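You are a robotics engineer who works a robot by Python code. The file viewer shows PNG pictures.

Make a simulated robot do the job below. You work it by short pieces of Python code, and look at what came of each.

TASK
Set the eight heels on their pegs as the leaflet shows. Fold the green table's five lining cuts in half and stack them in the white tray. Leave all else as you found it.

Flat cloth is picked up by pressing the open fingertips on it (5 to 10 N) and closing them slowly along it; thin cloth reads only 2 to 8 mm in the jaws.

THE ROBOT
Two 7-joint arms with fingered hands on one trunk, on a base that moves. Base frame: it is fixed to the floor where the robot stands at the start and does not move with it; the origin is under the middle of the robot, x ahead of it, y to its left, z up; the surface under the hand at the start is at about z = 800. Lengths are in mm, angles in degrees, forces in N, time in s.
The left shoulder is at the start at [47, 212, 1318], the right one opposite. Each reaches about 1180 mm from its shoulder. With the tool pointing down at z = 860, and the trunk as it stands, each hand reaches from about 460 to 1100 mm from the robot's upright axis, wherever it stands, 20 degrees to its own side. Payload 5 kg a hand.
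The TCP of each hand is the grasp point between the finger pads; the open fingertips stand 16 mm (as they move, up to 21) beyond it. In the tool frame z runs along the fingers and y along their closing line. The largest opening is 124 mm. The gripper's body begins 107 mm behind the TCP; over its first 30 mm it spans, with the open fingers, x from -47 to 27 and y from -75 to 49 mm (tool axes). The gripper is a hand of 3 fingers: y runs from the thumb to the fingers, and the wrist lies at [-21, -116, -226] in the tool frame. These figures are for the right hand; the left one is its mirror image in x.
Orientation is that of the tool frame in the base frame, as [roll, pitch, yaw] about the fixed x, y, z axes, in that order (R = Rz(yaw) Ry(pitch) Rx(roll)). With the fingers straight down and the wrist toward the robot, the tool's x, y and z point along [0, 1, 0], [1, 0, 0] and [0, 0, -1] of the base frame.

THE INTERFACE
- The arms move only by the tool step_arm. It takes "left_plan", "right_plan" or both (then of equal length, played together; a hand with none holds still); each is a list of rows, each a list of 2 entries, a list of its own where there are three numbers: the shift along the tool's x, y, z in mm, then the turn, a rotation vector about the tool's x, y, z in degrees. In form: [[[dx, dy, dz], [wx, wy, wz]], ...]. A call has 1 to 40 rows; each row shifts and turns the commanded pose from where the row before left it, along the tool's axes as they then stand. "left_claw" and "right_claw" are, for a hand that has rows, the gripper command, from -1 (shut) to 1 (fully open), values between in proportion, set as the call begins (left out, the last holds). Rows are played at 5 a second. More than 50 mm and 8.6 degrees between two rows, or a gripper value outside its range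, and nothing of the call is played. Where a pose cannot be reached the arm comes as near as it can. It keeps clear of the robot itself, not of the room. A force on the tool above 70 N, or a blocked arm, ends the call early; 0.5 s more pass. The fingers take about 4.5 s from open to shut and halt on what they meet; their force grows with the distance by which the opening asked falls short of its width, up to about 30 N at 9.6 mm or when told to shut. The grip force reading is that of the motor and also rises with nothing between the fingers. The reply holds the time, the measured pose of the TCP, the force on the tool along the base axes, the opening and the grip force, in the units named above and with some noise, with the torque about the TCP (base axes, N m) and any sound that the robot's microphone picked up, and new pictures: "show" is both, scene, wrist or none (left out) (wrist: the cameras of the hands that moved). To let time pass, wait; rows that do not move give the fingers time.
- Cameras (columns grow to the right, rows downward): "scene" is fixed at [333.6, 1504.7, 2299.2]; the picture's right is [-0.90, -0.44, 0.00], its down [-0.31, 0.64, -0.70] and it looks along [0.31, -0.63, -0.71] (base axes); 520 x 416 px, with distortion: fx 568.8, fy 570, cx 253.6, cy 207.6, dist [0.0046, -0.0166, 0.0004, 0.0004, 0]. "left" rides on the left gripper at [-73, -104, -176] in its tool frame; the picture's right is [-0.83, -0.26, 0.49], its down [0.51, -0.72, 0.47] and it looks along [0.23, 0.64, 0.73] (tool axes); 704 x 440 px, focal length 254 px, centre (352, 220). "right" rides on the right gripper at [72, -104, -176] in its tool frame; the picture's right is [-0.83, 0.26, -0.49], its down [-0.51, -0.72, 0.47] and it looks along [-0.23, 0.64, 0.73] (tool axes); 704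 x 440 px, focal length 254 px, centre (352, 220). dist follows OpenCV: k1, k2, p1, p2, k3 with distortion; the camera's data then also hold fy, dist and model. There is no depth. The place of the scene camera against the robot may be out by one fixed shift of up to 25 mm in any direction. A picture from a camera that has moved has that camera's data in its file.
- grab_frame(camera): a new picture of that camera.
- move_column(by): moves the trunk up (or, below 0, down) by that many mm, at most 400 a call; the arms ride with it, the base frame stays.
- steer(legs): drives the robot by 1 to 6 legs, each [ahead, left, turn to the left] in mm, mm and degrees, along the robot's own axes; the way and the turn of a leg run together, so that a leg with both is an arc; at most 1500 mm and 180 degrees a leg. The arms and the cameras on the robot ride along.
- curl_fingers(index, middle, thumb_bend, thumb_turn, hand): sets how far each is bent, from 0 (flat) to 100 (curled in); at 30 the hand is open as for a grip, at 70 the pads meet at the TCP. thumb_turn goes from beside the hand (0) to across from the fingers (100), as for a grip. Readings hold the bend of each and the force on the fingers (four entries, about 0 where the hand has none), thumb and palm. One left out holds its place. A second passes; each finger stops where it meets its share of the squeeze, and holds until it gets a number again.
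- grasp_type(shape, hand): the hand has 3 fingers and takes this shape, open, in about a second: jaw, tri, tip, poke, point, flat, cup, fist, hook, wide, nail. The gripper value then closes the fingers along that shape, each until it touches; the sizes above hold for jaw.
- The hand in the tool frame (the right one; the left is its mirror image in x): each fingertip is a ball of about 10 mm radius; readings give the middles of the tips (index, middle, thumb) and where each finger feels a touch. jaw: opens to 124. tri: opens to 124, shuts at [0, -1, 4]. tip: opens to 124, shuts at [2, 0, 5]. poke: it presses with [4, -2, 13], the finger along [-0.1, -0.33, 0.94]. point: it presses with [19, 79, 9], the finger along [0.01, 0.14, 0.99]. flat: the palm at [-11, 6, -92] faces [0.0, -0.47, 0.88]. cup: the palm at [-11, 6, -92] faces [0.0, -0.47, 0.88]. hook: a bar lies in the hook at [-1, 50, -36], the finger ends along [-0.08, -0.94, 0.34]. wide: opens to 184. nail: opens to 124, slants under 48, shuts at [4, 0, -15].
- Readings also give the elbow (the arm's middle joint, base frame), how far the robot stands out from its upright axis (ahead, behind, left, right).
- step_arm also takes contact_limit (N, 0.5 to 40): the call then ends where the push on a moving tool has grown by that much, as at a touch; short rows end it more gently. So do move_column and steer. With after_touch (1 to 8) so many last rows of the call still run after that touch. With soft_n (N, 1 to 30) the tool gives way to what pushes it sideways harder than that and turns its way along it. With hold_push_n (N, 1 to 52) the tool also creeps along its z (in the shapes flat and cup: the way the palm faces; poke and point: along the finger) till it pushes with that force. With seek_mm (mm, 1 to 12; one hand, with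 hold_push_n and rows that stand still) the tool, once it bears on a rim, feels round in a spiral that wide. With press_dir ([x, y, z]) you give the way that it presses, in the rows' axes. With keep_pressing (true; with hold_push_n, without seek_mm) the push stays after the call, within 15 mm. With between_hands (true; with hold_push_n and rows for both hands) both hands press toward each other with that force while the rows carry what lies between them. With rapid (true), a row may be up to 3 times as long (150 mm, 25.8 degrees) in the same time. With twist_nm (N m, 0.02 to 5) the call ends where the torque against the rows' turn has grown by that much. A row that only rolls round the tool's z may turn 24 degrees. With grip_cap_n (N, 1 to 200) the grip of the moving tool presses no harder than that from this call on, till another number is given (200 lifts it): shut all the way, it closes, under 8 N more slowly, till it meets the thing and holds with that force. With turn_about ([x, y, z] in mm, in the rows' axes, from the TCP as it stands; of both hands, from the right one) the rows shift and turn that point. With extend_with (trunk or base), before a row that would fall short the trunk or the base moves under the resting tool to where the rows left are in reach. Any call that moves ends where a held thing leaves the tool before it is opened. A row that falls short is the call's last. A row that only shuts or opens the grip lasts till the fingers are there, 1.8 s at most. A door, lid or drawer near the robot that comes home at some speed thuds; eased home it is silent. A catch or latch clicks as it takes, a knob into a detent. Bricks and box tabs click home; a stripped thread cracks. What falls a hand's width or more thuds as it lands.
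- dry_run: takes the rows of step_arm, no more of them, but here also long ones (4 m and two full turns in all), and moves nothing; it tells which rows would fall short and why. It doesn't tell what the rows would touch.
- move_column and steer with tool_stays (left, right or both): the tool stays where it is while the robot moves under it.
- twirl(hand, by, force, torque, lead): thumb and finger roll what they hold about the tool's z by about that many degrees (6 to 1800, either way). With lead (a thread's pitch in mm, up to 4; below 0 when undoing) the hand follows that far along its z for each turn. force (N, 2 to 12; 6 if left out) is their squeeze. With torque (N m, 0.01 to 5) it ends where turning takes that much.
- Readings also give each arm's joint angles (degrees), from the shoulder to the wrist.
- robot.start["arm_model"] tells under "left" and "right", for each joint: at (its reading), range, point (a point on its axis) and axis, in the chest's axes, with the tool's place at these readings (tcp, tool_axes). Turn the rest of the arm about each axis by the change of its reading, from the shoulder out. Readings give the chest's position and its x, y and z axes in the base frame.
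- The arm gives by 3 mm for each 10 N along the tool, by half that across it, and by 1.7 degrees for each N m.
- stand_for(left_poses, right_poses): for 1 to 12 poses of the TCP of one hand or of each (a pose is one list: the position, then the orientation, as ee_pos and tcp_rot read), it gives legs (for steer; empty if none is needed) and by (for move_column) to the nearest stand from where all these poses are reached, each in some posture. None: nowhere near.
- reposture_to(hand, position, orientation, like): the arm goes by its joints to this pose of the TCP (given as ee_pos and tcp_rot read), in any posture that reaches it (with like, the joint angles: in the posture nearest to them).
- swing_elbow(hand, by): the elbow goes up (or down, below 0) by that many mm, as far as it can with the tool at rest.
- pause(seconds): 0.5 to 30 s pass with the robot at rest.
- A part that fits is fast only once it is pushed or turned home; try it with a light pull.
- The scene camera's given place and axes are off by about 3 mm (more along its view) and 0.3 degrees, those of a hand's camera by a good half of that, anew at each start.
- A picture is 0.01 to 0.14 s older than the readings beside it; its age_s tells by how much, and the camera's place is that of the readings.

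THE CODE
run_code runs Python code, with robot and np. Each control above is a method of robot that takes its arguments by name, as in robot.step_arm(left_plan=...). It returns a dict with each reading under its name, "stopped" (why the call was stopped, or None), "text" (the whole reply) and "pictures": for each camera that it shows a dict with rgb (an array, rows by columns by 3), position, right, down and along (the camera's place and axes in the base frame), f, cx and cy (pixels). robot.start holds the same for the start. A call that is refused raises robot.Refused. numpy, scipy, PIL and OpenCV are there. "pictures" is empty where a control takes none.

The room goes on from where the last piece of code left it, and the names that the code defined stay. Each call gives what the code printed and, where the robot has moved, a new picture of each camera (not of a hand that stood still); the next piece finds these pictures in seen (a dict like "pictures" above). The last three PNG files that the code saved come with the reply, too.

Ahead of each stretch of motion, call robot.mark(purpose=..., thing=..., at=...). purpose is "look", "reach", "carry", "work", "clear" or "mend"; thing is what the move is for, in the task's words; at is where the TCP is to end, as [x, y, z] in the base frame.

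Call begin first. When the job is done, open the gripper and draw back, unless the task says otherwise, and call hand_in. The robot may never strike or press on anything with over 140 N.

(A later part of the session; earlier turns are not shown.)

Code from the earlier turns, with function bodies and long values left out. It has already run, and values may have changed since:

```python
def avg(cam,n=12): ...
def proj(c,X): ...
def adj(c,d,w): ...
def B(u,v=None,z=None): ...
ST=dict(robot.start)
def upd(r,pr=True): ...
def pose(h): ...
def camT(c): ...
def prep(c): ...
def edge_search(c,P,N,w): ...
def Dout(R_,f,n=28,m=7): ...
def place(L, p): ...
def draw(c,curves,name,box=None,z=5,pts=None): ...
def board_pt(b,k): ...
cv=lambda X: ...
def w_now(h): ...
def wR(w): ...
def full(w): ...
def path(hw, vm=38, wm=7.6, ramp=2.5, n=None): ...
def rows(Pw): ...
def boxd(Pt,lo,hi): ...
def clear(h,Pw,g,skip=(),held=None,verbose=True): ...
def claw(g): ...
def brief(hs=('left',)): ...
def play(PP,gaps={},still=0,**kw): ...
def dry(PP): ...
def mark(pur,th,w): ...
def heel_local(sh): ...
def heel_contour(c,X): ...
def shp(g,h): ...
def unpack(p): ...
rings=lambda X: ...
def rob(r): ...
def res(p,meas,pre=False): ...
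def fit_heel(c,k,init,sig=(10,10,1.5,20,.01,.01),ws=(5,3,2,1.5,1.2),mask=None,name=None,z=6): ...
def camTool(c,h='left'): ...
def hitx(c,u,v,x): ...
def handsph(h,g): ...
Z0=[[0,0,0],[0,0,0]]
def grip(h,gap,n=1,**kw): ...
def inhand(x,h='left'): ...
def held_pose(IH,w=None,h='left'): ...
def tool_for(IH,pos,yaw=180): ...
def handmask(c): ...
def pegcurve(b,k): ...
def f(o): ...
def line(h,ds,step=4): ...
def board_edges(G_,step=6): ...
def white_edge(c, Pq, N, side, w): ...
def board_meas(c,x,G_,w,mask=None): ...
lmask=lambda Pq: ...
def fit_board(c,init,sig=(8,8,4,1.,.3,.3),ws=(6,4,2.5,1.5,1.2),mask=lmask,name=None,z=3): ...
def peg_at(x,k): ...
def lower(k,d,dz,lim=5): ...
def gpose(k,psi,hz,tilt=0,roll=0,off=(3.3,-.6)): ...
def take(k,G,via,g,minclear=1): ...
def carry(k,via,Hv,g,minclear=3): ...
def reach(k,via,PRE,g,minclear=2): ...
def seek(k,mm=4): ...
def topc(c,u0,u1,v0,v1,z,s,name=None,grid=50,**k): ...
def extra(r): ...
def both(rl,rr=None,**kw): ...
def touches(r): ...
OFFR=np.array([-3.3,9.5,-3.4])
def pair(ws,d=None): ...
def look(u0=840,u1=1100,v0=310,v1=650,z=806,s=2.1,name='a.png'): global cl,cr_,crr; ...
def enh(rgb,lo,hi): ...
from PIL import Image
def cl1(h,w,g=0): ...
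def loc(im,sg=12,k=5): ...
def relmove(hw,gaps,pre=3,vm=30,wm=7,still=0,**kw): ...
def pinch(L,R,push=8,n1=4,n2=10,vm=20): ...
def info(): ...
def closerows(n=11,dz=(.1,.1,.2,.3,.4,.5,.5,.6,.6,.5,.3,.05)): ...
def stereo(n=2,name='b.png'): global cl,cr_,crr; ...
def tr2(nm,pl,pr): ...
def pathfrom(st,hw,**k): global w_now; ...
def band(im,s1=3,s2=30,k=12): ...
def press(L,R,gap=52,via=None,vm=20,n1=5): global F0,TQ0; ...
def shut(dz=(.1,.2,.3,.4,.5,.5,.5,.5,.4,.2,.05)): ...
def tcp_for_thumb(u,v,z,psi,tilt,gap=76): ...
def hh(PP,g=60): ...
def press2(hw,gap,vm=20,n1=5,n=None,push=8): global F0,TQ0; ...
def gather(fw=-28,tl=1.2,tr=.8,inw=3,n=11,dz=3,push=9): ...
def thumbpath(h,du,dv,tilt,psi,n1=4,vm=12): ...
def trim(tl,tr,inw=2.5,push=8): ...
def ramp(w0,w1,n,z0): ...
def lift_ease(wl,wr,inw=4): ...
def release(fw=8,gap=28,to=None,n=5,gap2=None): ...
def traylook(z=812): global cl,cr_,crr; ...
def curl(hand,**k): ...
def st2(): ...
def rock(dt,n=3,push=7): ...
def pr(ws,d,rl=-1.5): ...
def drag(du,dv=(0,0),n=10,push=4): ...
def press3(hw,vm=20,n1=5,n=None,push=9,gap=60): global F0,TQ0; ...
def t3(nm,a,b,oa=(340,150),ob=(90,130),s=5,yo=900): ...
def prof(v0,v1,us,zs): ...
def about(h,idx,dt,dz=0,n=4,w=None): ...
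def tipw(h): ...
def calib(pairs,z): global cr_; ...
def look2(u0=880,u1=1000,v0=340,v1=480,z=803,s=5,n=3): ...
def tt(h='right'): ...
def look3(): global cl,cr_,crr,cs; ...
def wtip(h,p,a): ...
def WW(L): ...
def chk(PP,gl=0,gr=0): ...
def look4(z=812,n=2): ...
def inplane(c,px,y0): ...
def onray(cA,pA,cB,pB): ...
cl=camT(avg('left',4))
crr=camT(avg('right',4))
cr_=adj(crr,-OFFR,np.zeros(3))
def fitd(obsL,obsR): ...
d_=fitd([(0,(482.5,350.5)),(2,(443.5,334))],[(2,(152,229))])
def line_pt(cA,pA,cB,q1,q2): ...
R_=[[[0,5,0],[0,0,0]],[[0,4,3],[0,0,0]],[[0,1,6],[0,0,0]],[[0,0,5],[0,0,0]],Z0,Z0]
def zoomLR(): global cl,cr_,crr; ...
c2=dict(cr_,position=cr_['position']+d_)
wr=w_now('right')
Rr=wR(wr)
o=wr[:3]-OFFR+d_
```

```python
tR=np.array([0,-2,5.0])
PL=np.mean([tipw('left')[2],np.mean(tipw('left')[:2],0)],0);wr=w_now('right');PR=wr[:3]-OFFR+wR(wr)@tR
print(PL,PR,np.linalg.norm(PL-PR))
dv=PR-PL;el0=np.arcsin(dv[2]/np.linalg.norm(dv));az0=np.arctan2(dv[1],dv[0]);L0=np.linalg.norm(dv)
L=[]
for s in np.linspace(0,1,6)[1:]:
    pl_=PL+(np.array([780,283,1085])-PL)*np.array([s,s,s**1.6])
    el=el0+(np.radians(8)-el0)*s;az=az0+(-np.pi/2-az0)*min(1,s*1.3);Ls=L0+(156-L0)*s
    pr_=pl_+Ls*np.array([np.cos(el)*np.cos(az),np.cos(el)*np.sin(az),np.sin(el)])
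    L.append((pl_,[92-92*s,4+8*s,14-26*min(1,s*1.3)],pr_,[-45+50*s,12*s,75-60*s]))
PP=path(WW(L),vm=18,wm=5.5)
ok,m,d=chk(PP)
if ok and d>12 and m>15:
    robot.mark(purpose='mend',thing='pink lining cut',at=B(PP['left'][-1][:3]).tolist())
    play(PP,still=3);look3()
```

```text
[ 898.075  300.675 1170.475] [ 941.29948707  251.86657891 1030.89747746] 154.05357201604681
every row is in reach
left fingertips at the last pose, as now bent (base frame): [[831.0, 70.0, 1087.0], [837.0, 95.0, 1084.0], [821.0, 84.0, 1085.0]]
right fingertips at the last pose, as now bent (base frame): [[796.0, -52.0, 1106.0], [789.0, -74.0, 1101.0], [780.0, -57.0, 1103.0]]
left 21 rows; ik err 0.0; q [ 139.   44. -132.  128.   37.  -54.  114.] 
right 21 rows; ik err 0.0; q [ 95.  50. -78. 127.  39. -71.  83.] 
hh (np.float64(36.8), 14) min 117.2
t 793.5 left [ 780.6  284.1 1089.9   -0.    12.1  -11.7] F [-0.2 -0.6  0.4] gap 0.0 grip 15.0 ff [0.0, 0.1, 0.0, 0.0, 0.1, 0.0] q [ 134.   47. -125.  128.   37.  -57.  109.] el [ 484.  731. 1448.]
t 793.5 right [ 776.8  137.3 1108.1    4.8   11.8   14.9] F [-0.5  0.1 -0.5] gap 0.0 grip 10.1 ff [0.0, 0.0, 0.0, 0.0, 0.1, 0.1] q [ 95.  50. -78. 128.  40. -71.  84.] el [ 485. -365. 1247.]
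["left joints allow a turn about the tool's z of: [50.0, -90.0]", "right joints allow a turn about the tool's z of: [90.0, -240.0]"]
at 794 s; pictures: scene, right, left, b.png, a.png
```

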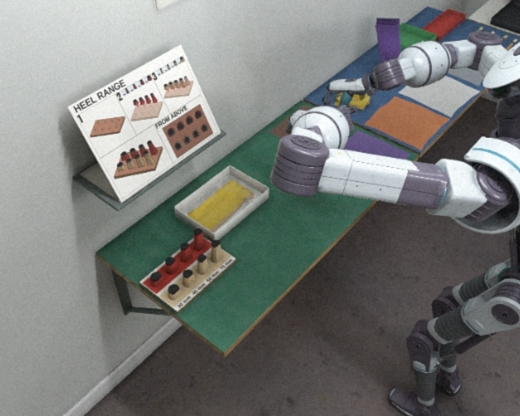

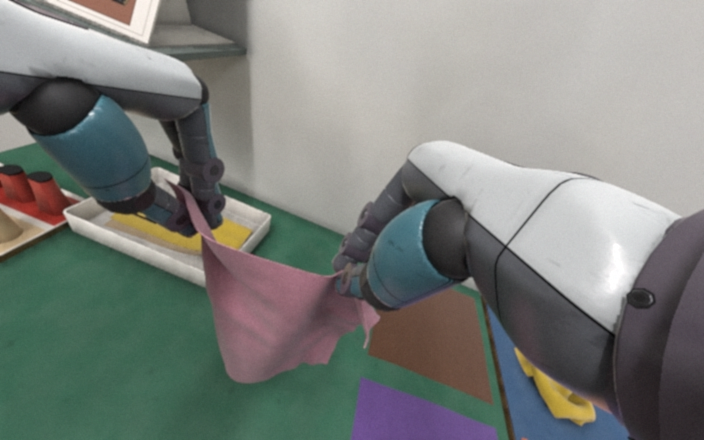

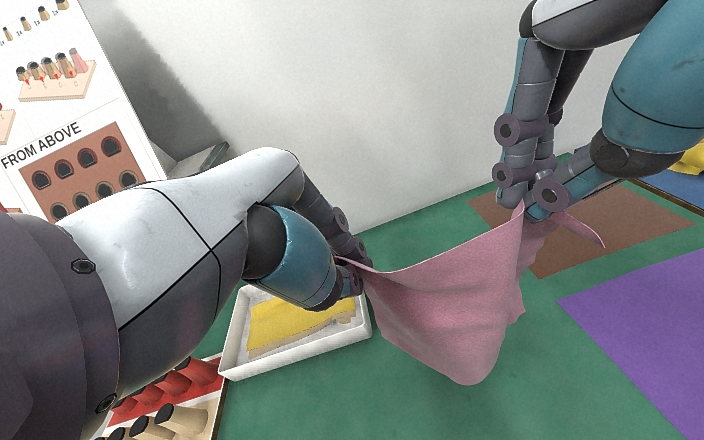

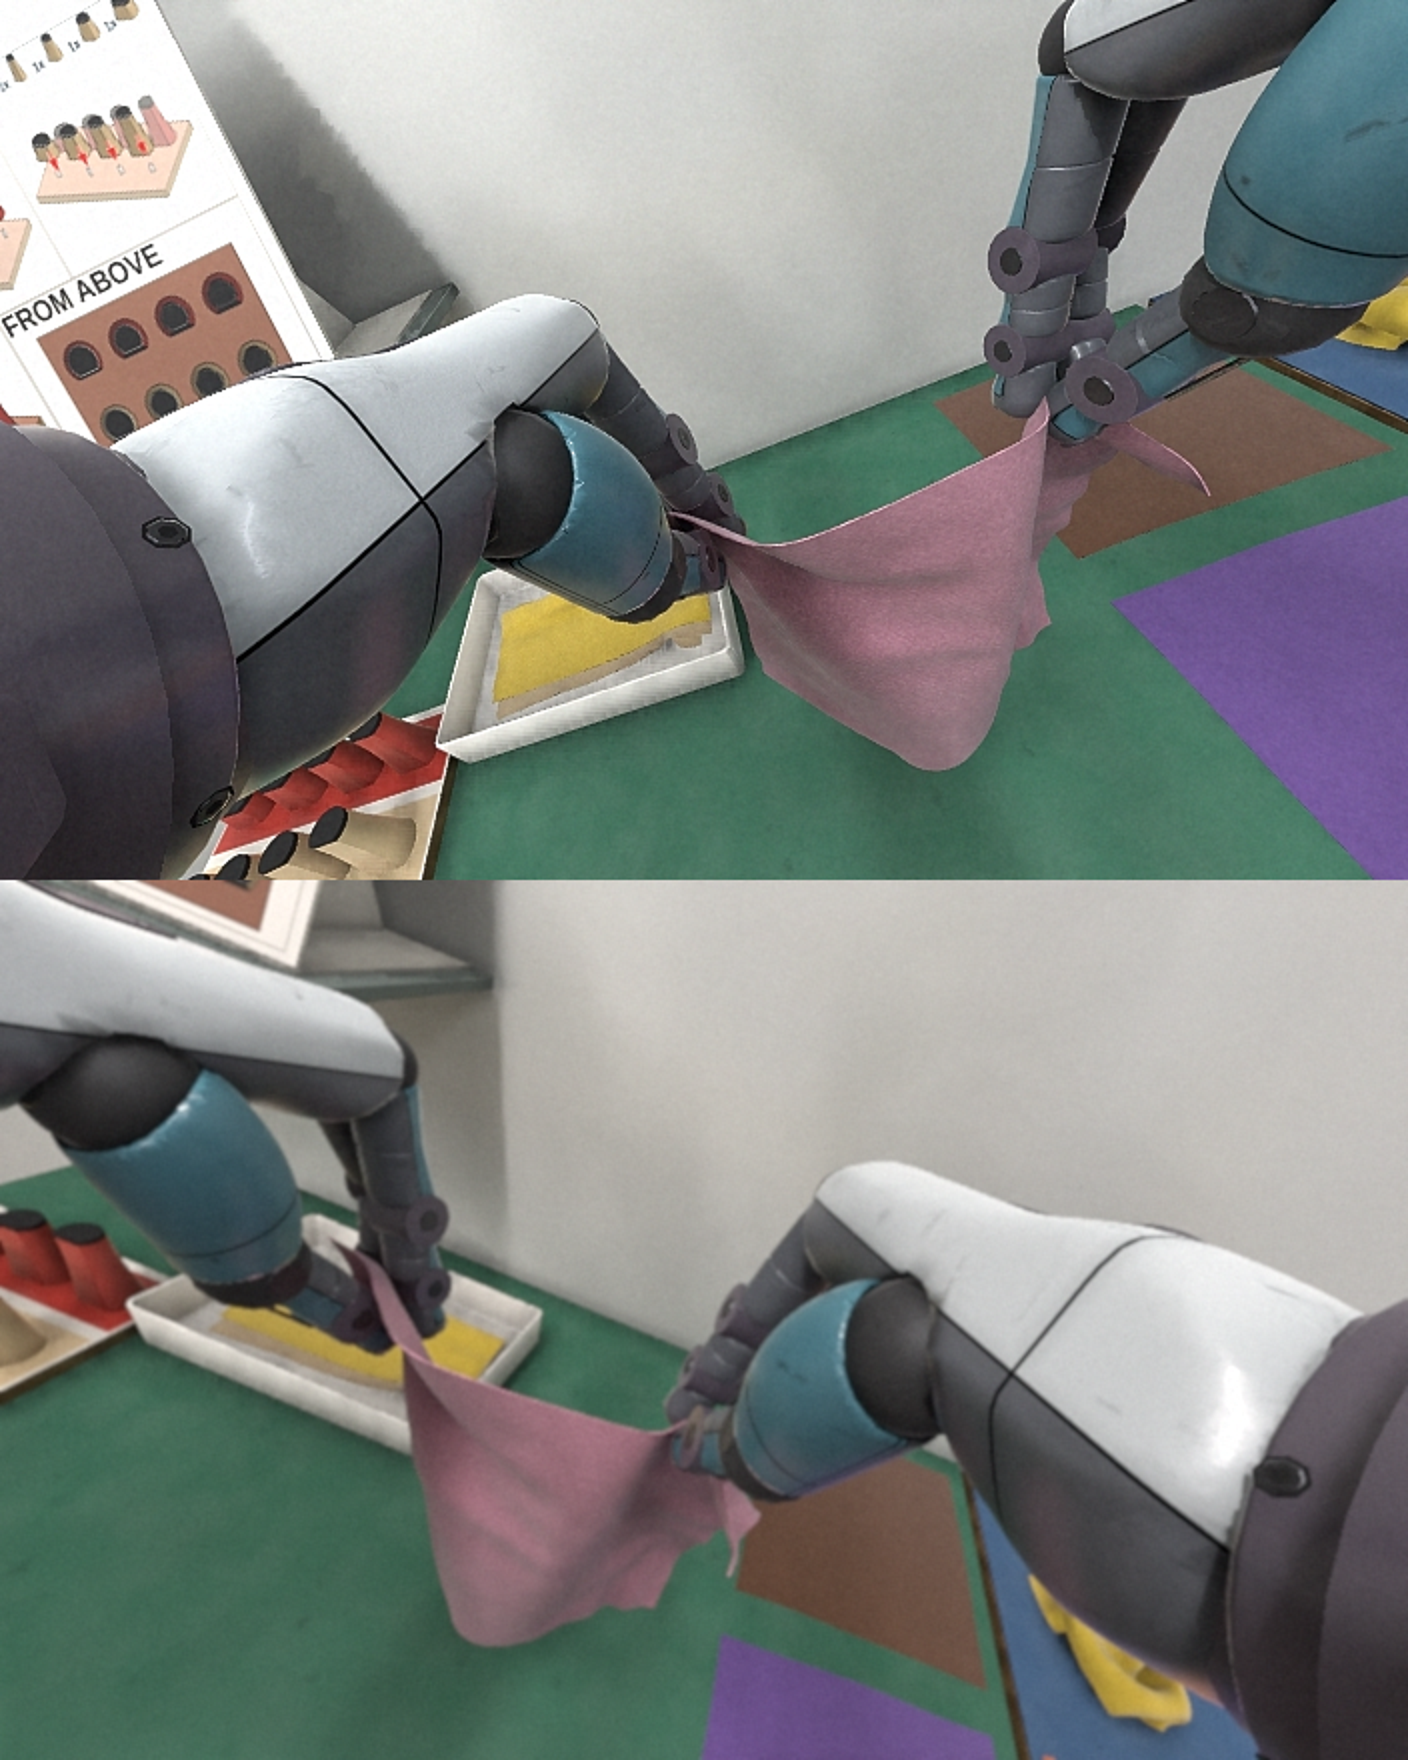

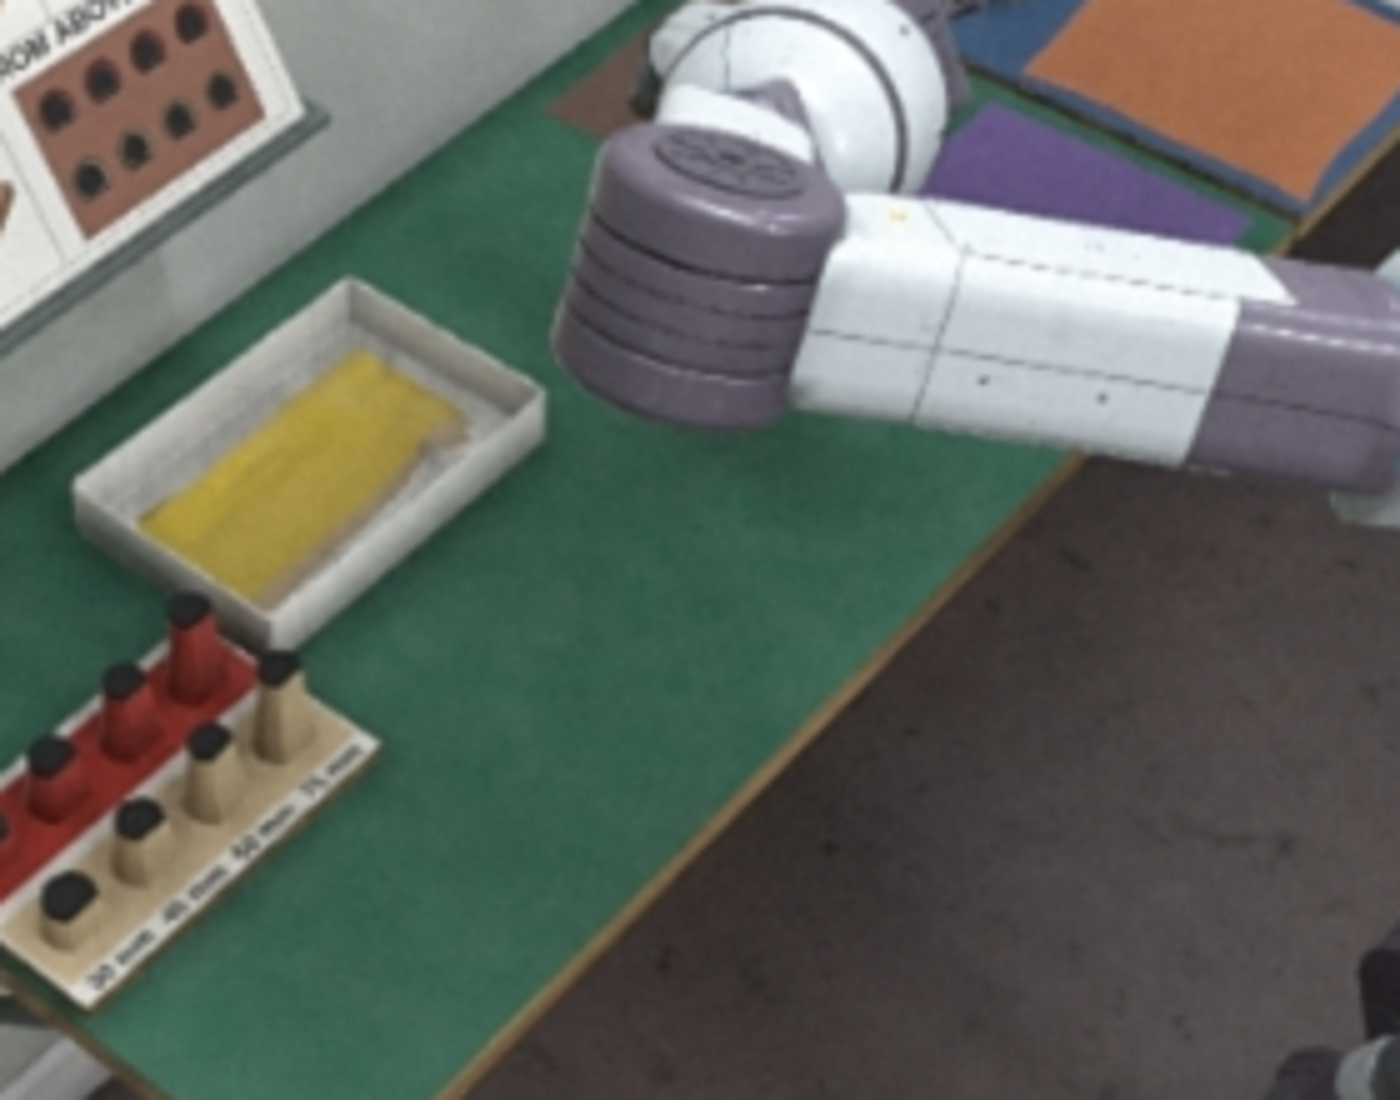

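```python
cl=camT(avg('left',3));crr=camT(avg('right',3));cr_=adj(crr,-OFFR,np.zeros(3))
print('pred right tips in L',(proj(cl,np.array(tipw('right')))*2).round(),'pred left tips in R',(proj(cr_,np.array(tipw('left')))*2+[0,880]).round())
TRc=tr2('TR corner',(1210,497),(730,1578));tr2('TL',(660,510),(332,1243));tr2('hem low',(790,546),(440,1370))
print(tipw('left'),tipw('right'))
A=Image.fromarray(cl['rgb'][170:290,480:620]).resize((1400,1200),Image.BICUBIC)
Bq=Image.fromarray(crr['rgb'][260:370,290:430]).resize((1400,1100),Image.BICUBIC)
Image.fromarray(np.hstack([enh(np.array(A),30,190)[:1100],enh(np.array(Bq),30,190)])).resize((1960,770)).save('a.png')
```

```text
pred right tips in L [[1050.  370.]
 [1111.  359.]
 [1102.  385.]] pred left tips in R [[ 396. 1323.]
 [ 348. 1307.]
 [ 352. 1333.]]
TR corner [ 759.3   86.9 1037.6] [2.12, 1.73]
TL [ 774.4  289.2 1129. ] [3.11, 2.96]
hem low [ 783.5  251.8 1069.4] [1.1, 1.06]
[[785.1, 273.6, 1088.8], [787.4, 299.4, 1083.5], [774.4, 286.6, 1084.6]] [[786.0, 137.3, 1109.0], [785.3, 114.7, 1103.9], [773.3, 127.5, 1105.8]]
at 794 s; pictures: a.png
```

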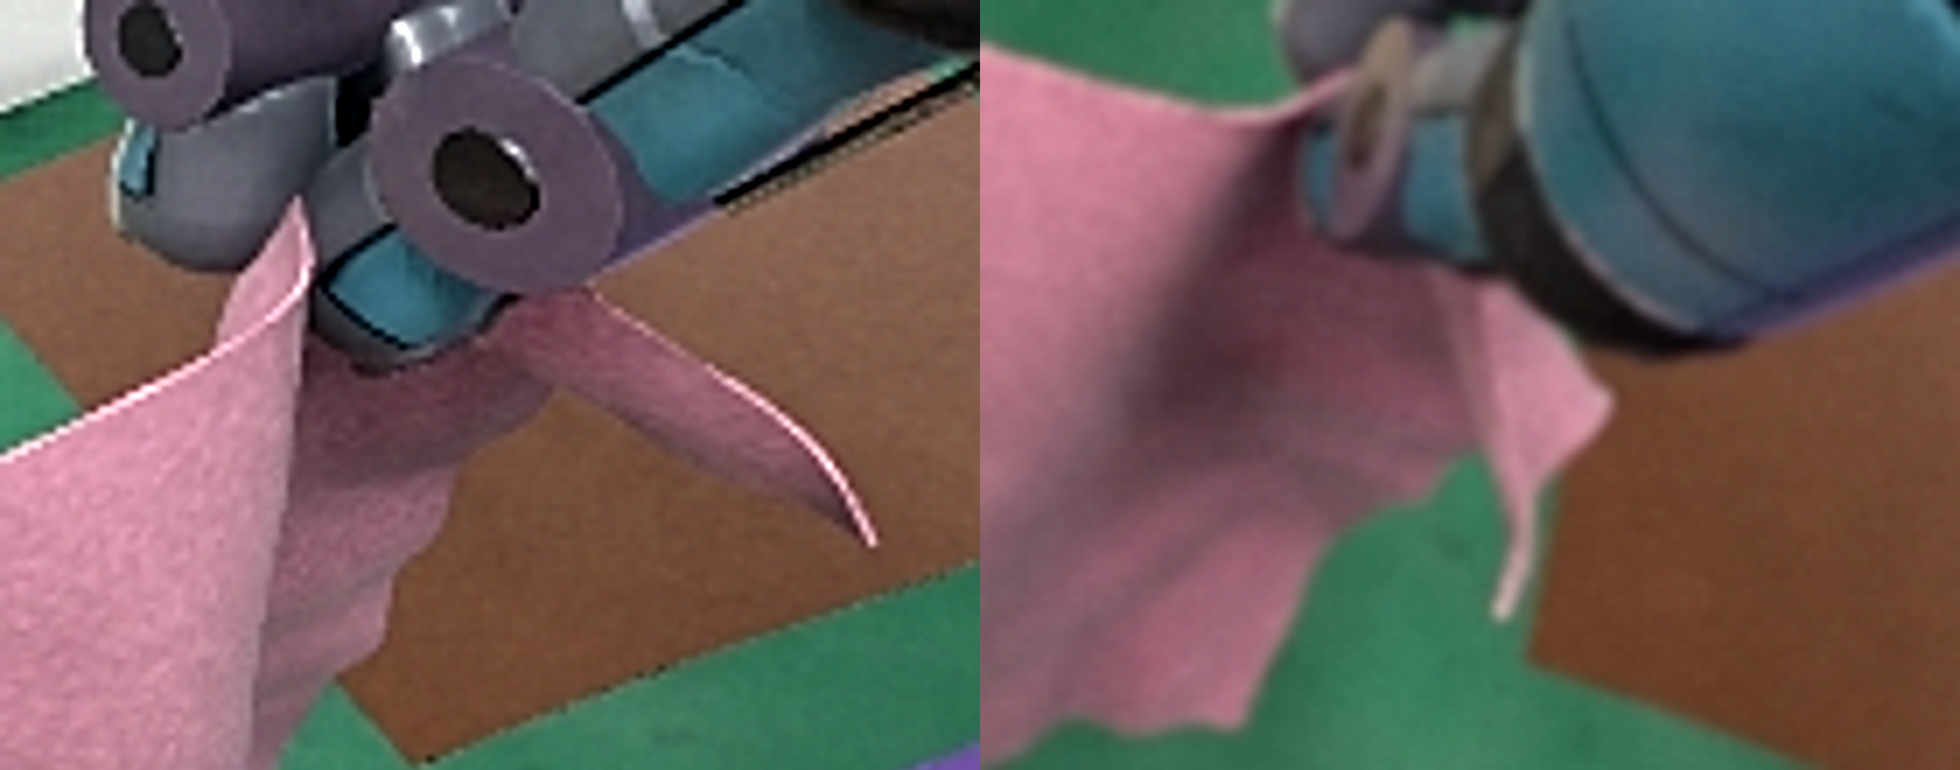

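```python
L=[([725,286,1040],[0,10,-12],[727,122,1068],[0,10,14]),
   ([715,286,1000],[0,8,-12],[720,121,1030],[0,8,14]),
   ([770,286,965],[0,6,-12],[780,121,995],[0,6,14]),
   ([850,286,905],[0,2,-10],[868,121,928],[0,2,12]),
   ([905,286,862],[0,-3,-9],[930,121,874],[0,-4,10])]
PP=path(WW(L),vm=18,wm=5.5)
ok,m,d=chk(PP)
def lookT(u0=660,u1=1020,v0=-10,v1=350,z=803,s=2.2,n=2):
    stereo(n,'b.png')
    Image.fromarray(np.hstack([topc(cl,u0,u1,v0,v1,z,s),topc(cr_,u0,u1,v0,v1,z,s)])).save('a.png')
if ok and d>12 and m>10:
    robot.mark(purpose='mend',thing='pink lining cut',at=B(PP['left'][-1][:3]).tolist())
    play(PP,still=1);lookT()
```

```text
every row is in reach
left fingertips at the last pose, as now bent (base frame): [[951.0, 41.0, 864.0], [960.0, 65.0, 859.0], [944.0, 58.0, 864.0]]
right fingertips at the last pose, as now bent (base frame): [[941.0, -97.0, 872.0], [933.0, -119.0, 869.0], [925.0, -103.0, 873.0]]
left 24 rows; ik err 0.0; q [ 118.   30. -134.   93.   51.  -34.   96.] hand-tray 20@24;
right 24 rows; ik err 0.0; q [ 88.  34. -86.  88.  48. -56.  67.] 
hh (np.float64(56.6), 24) min 20.2
t 799.7 left [907.5 286.8 866.7   0.2  -2.9  -9.1] F [ 0.1 -0.1  0.3] gap 0.0 grip 15.1 ff [0.0, 0.0, 0.0, 0.1, 0.0, 0.0] q [ 111.   34. -123.   93.   51.  -40.   88.] el [ 573.  647. 1319.]
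t 799.7 right [929.5 130.2 876.1  -0.   -3.7  10. ] F [-0.2 -0.5 -0.6] gap 0.0 grip 10.4 ff [0.0, 0.0, 0.1, 0.0, 0.0, 0.0] q [ 88.  34. -87.  88.  48. -56.  67.] el [ 547. -264. 1178.]
["left joints allow a turn about the tool's z of: [30.0, -140.0]", "right joints allow a turn about the tool's z of: [150.0, -140.0]"]
at 801 s; pictures: scene, right, left, b.png, a.png
```

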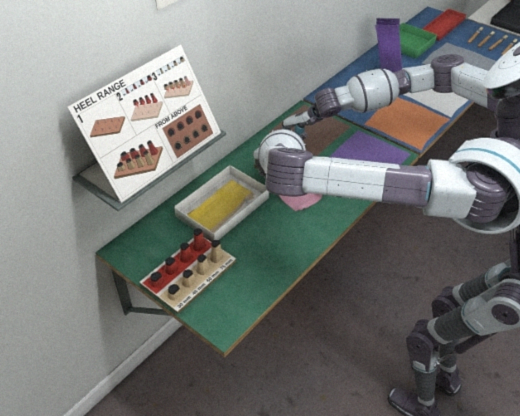

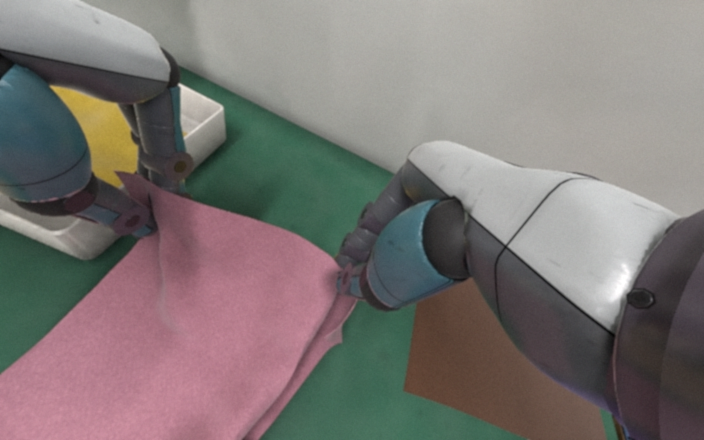

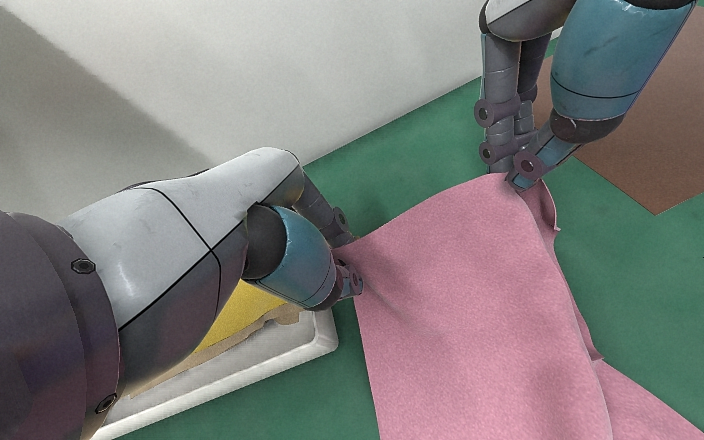

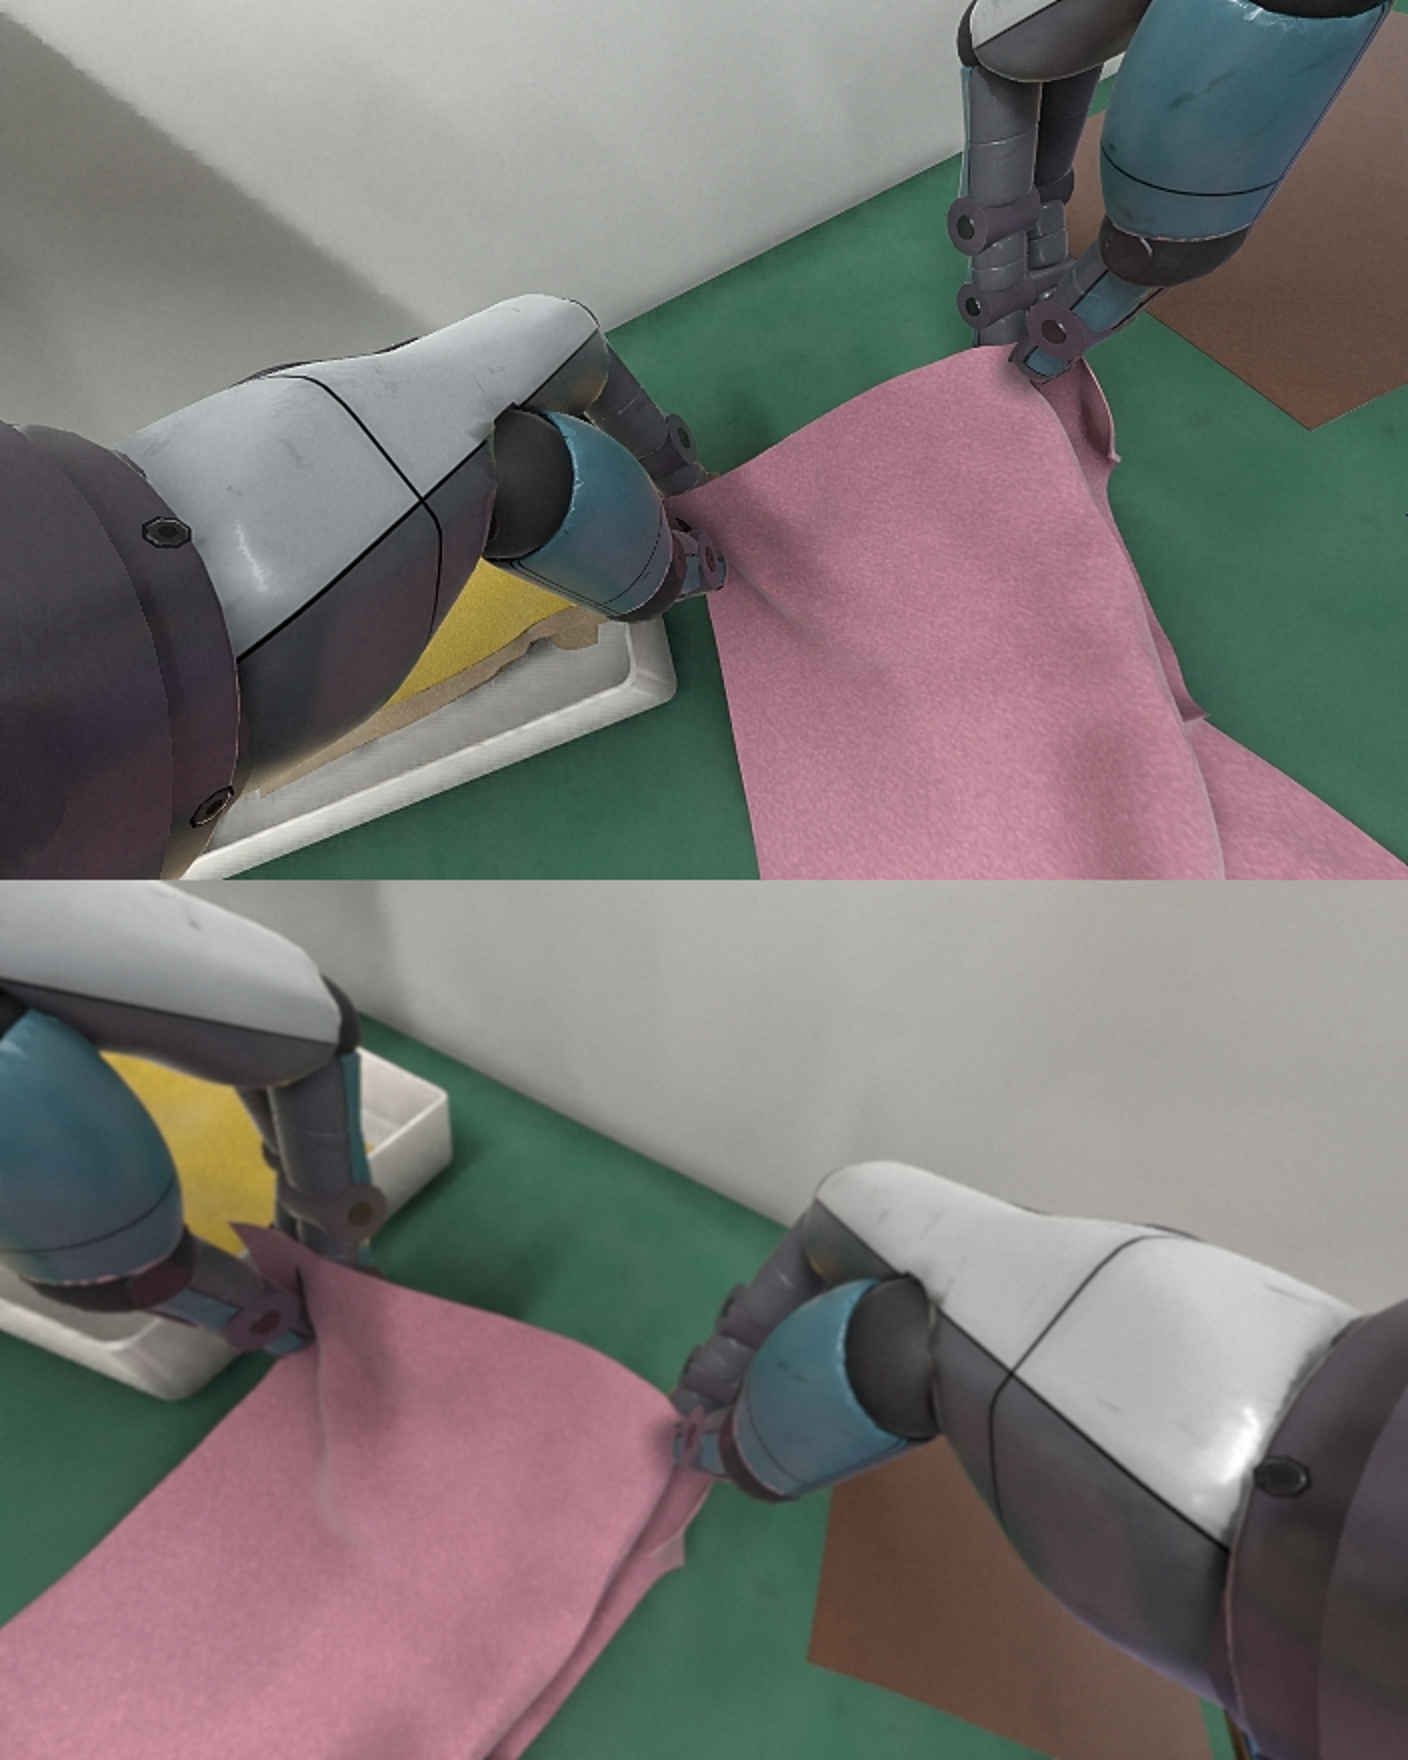

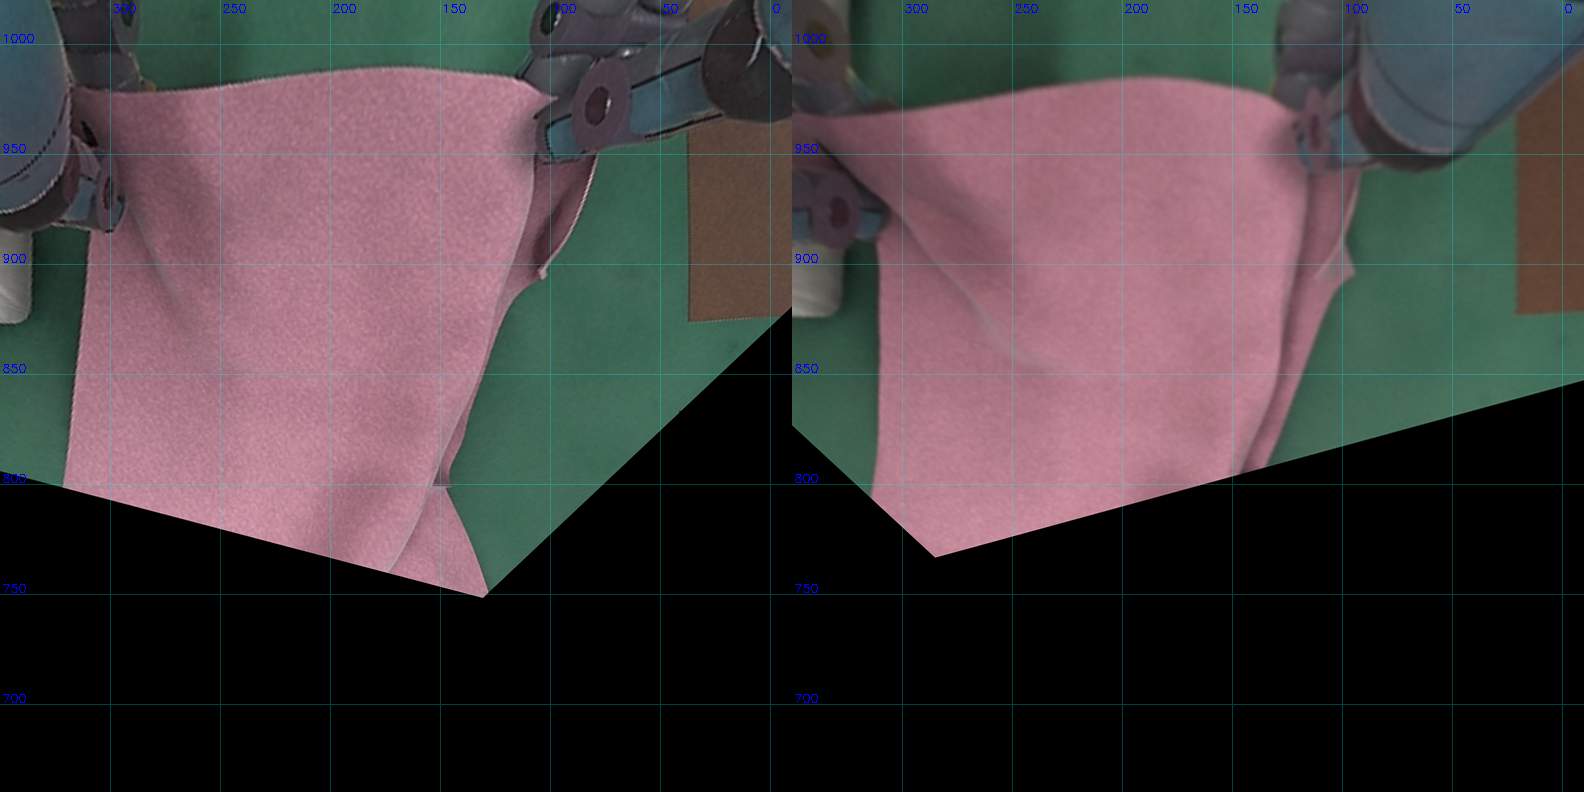

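```python
L=[([850,292,925],[0,-2,-10],[860,122,950],[0,-2,12]),
   ([745,305,1010],[0,-6,-10],[748,130,1040],[0,-6,12]),
   ([665,320,1040],[0,-10,-10],[668,144,1072],[-8,-10,8])]
PP=path(WW(L),vm=22,wm=5.5)
ok,m,d=chk(PP)
if ok and d>12 and m>10:
    robot.mark(purpose='mend',thing='pink lining cut',at=B(PP['left'][-1][:3]).tolist())
    play(PP,still=3,contact_limit=None) if False else play(PP,still=3);look3()
```

```text
every row is in reach
left fingertips at the last pose, as now bent (base frame): [[727.0, 134.0, 1042.0], [736.0, 158.0, 1037.0], [721.0, 151.0, 1043.0]]
right fingertips at the last pose, as now bent (base frame): [[693.0, -12.0, 1068.0], [682.0, -33.0, 1066.0], [677.0, -16.0, 1071.0]]
left 18 rows; ik err 0.0; q [ 132.   55. -122.  133.   63.  -58.   88.] hand-tray 20@0;
right 18 rows; ik err 0.0; q [ 99.  44. -81. 131.  59. -90.  95.] 
hh (np.float64(55.9), 0) min 20.1
t 808.8 left [ 668.7  321.9 1045.7   -0.3  -10.    -9.9] F [ 0.1 -0.4  0. ] gap 0.0 grip 15.3 ff [0.1, 0.0, 0.0, 0.1, 0.0, 0.0] q [ 132.   56. -122.  133.   63.  -58.   88.] el [ 441.  778. 1417.]
t 808.8 right [ 668.1  152.2 1073.8   -8.1  -10.1    8.2] F [-0.1 -0.  -0.5] gap 0.0 grip 10.4 ff [0.1, 0.0, 0.0, 0.0, 0.0, 0.0] q [ 99.  44. -81. 131.  59. -90.  95.] el [ 523. -328. 1264.]
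["left joints allow a turn about the tool's z of: [240.0, -130.0]", "right joints allow a turn about the tool's z of: [80.0, -250.0]"]
at 809 s; pictures: scene, right, left, b.png, a.png
```

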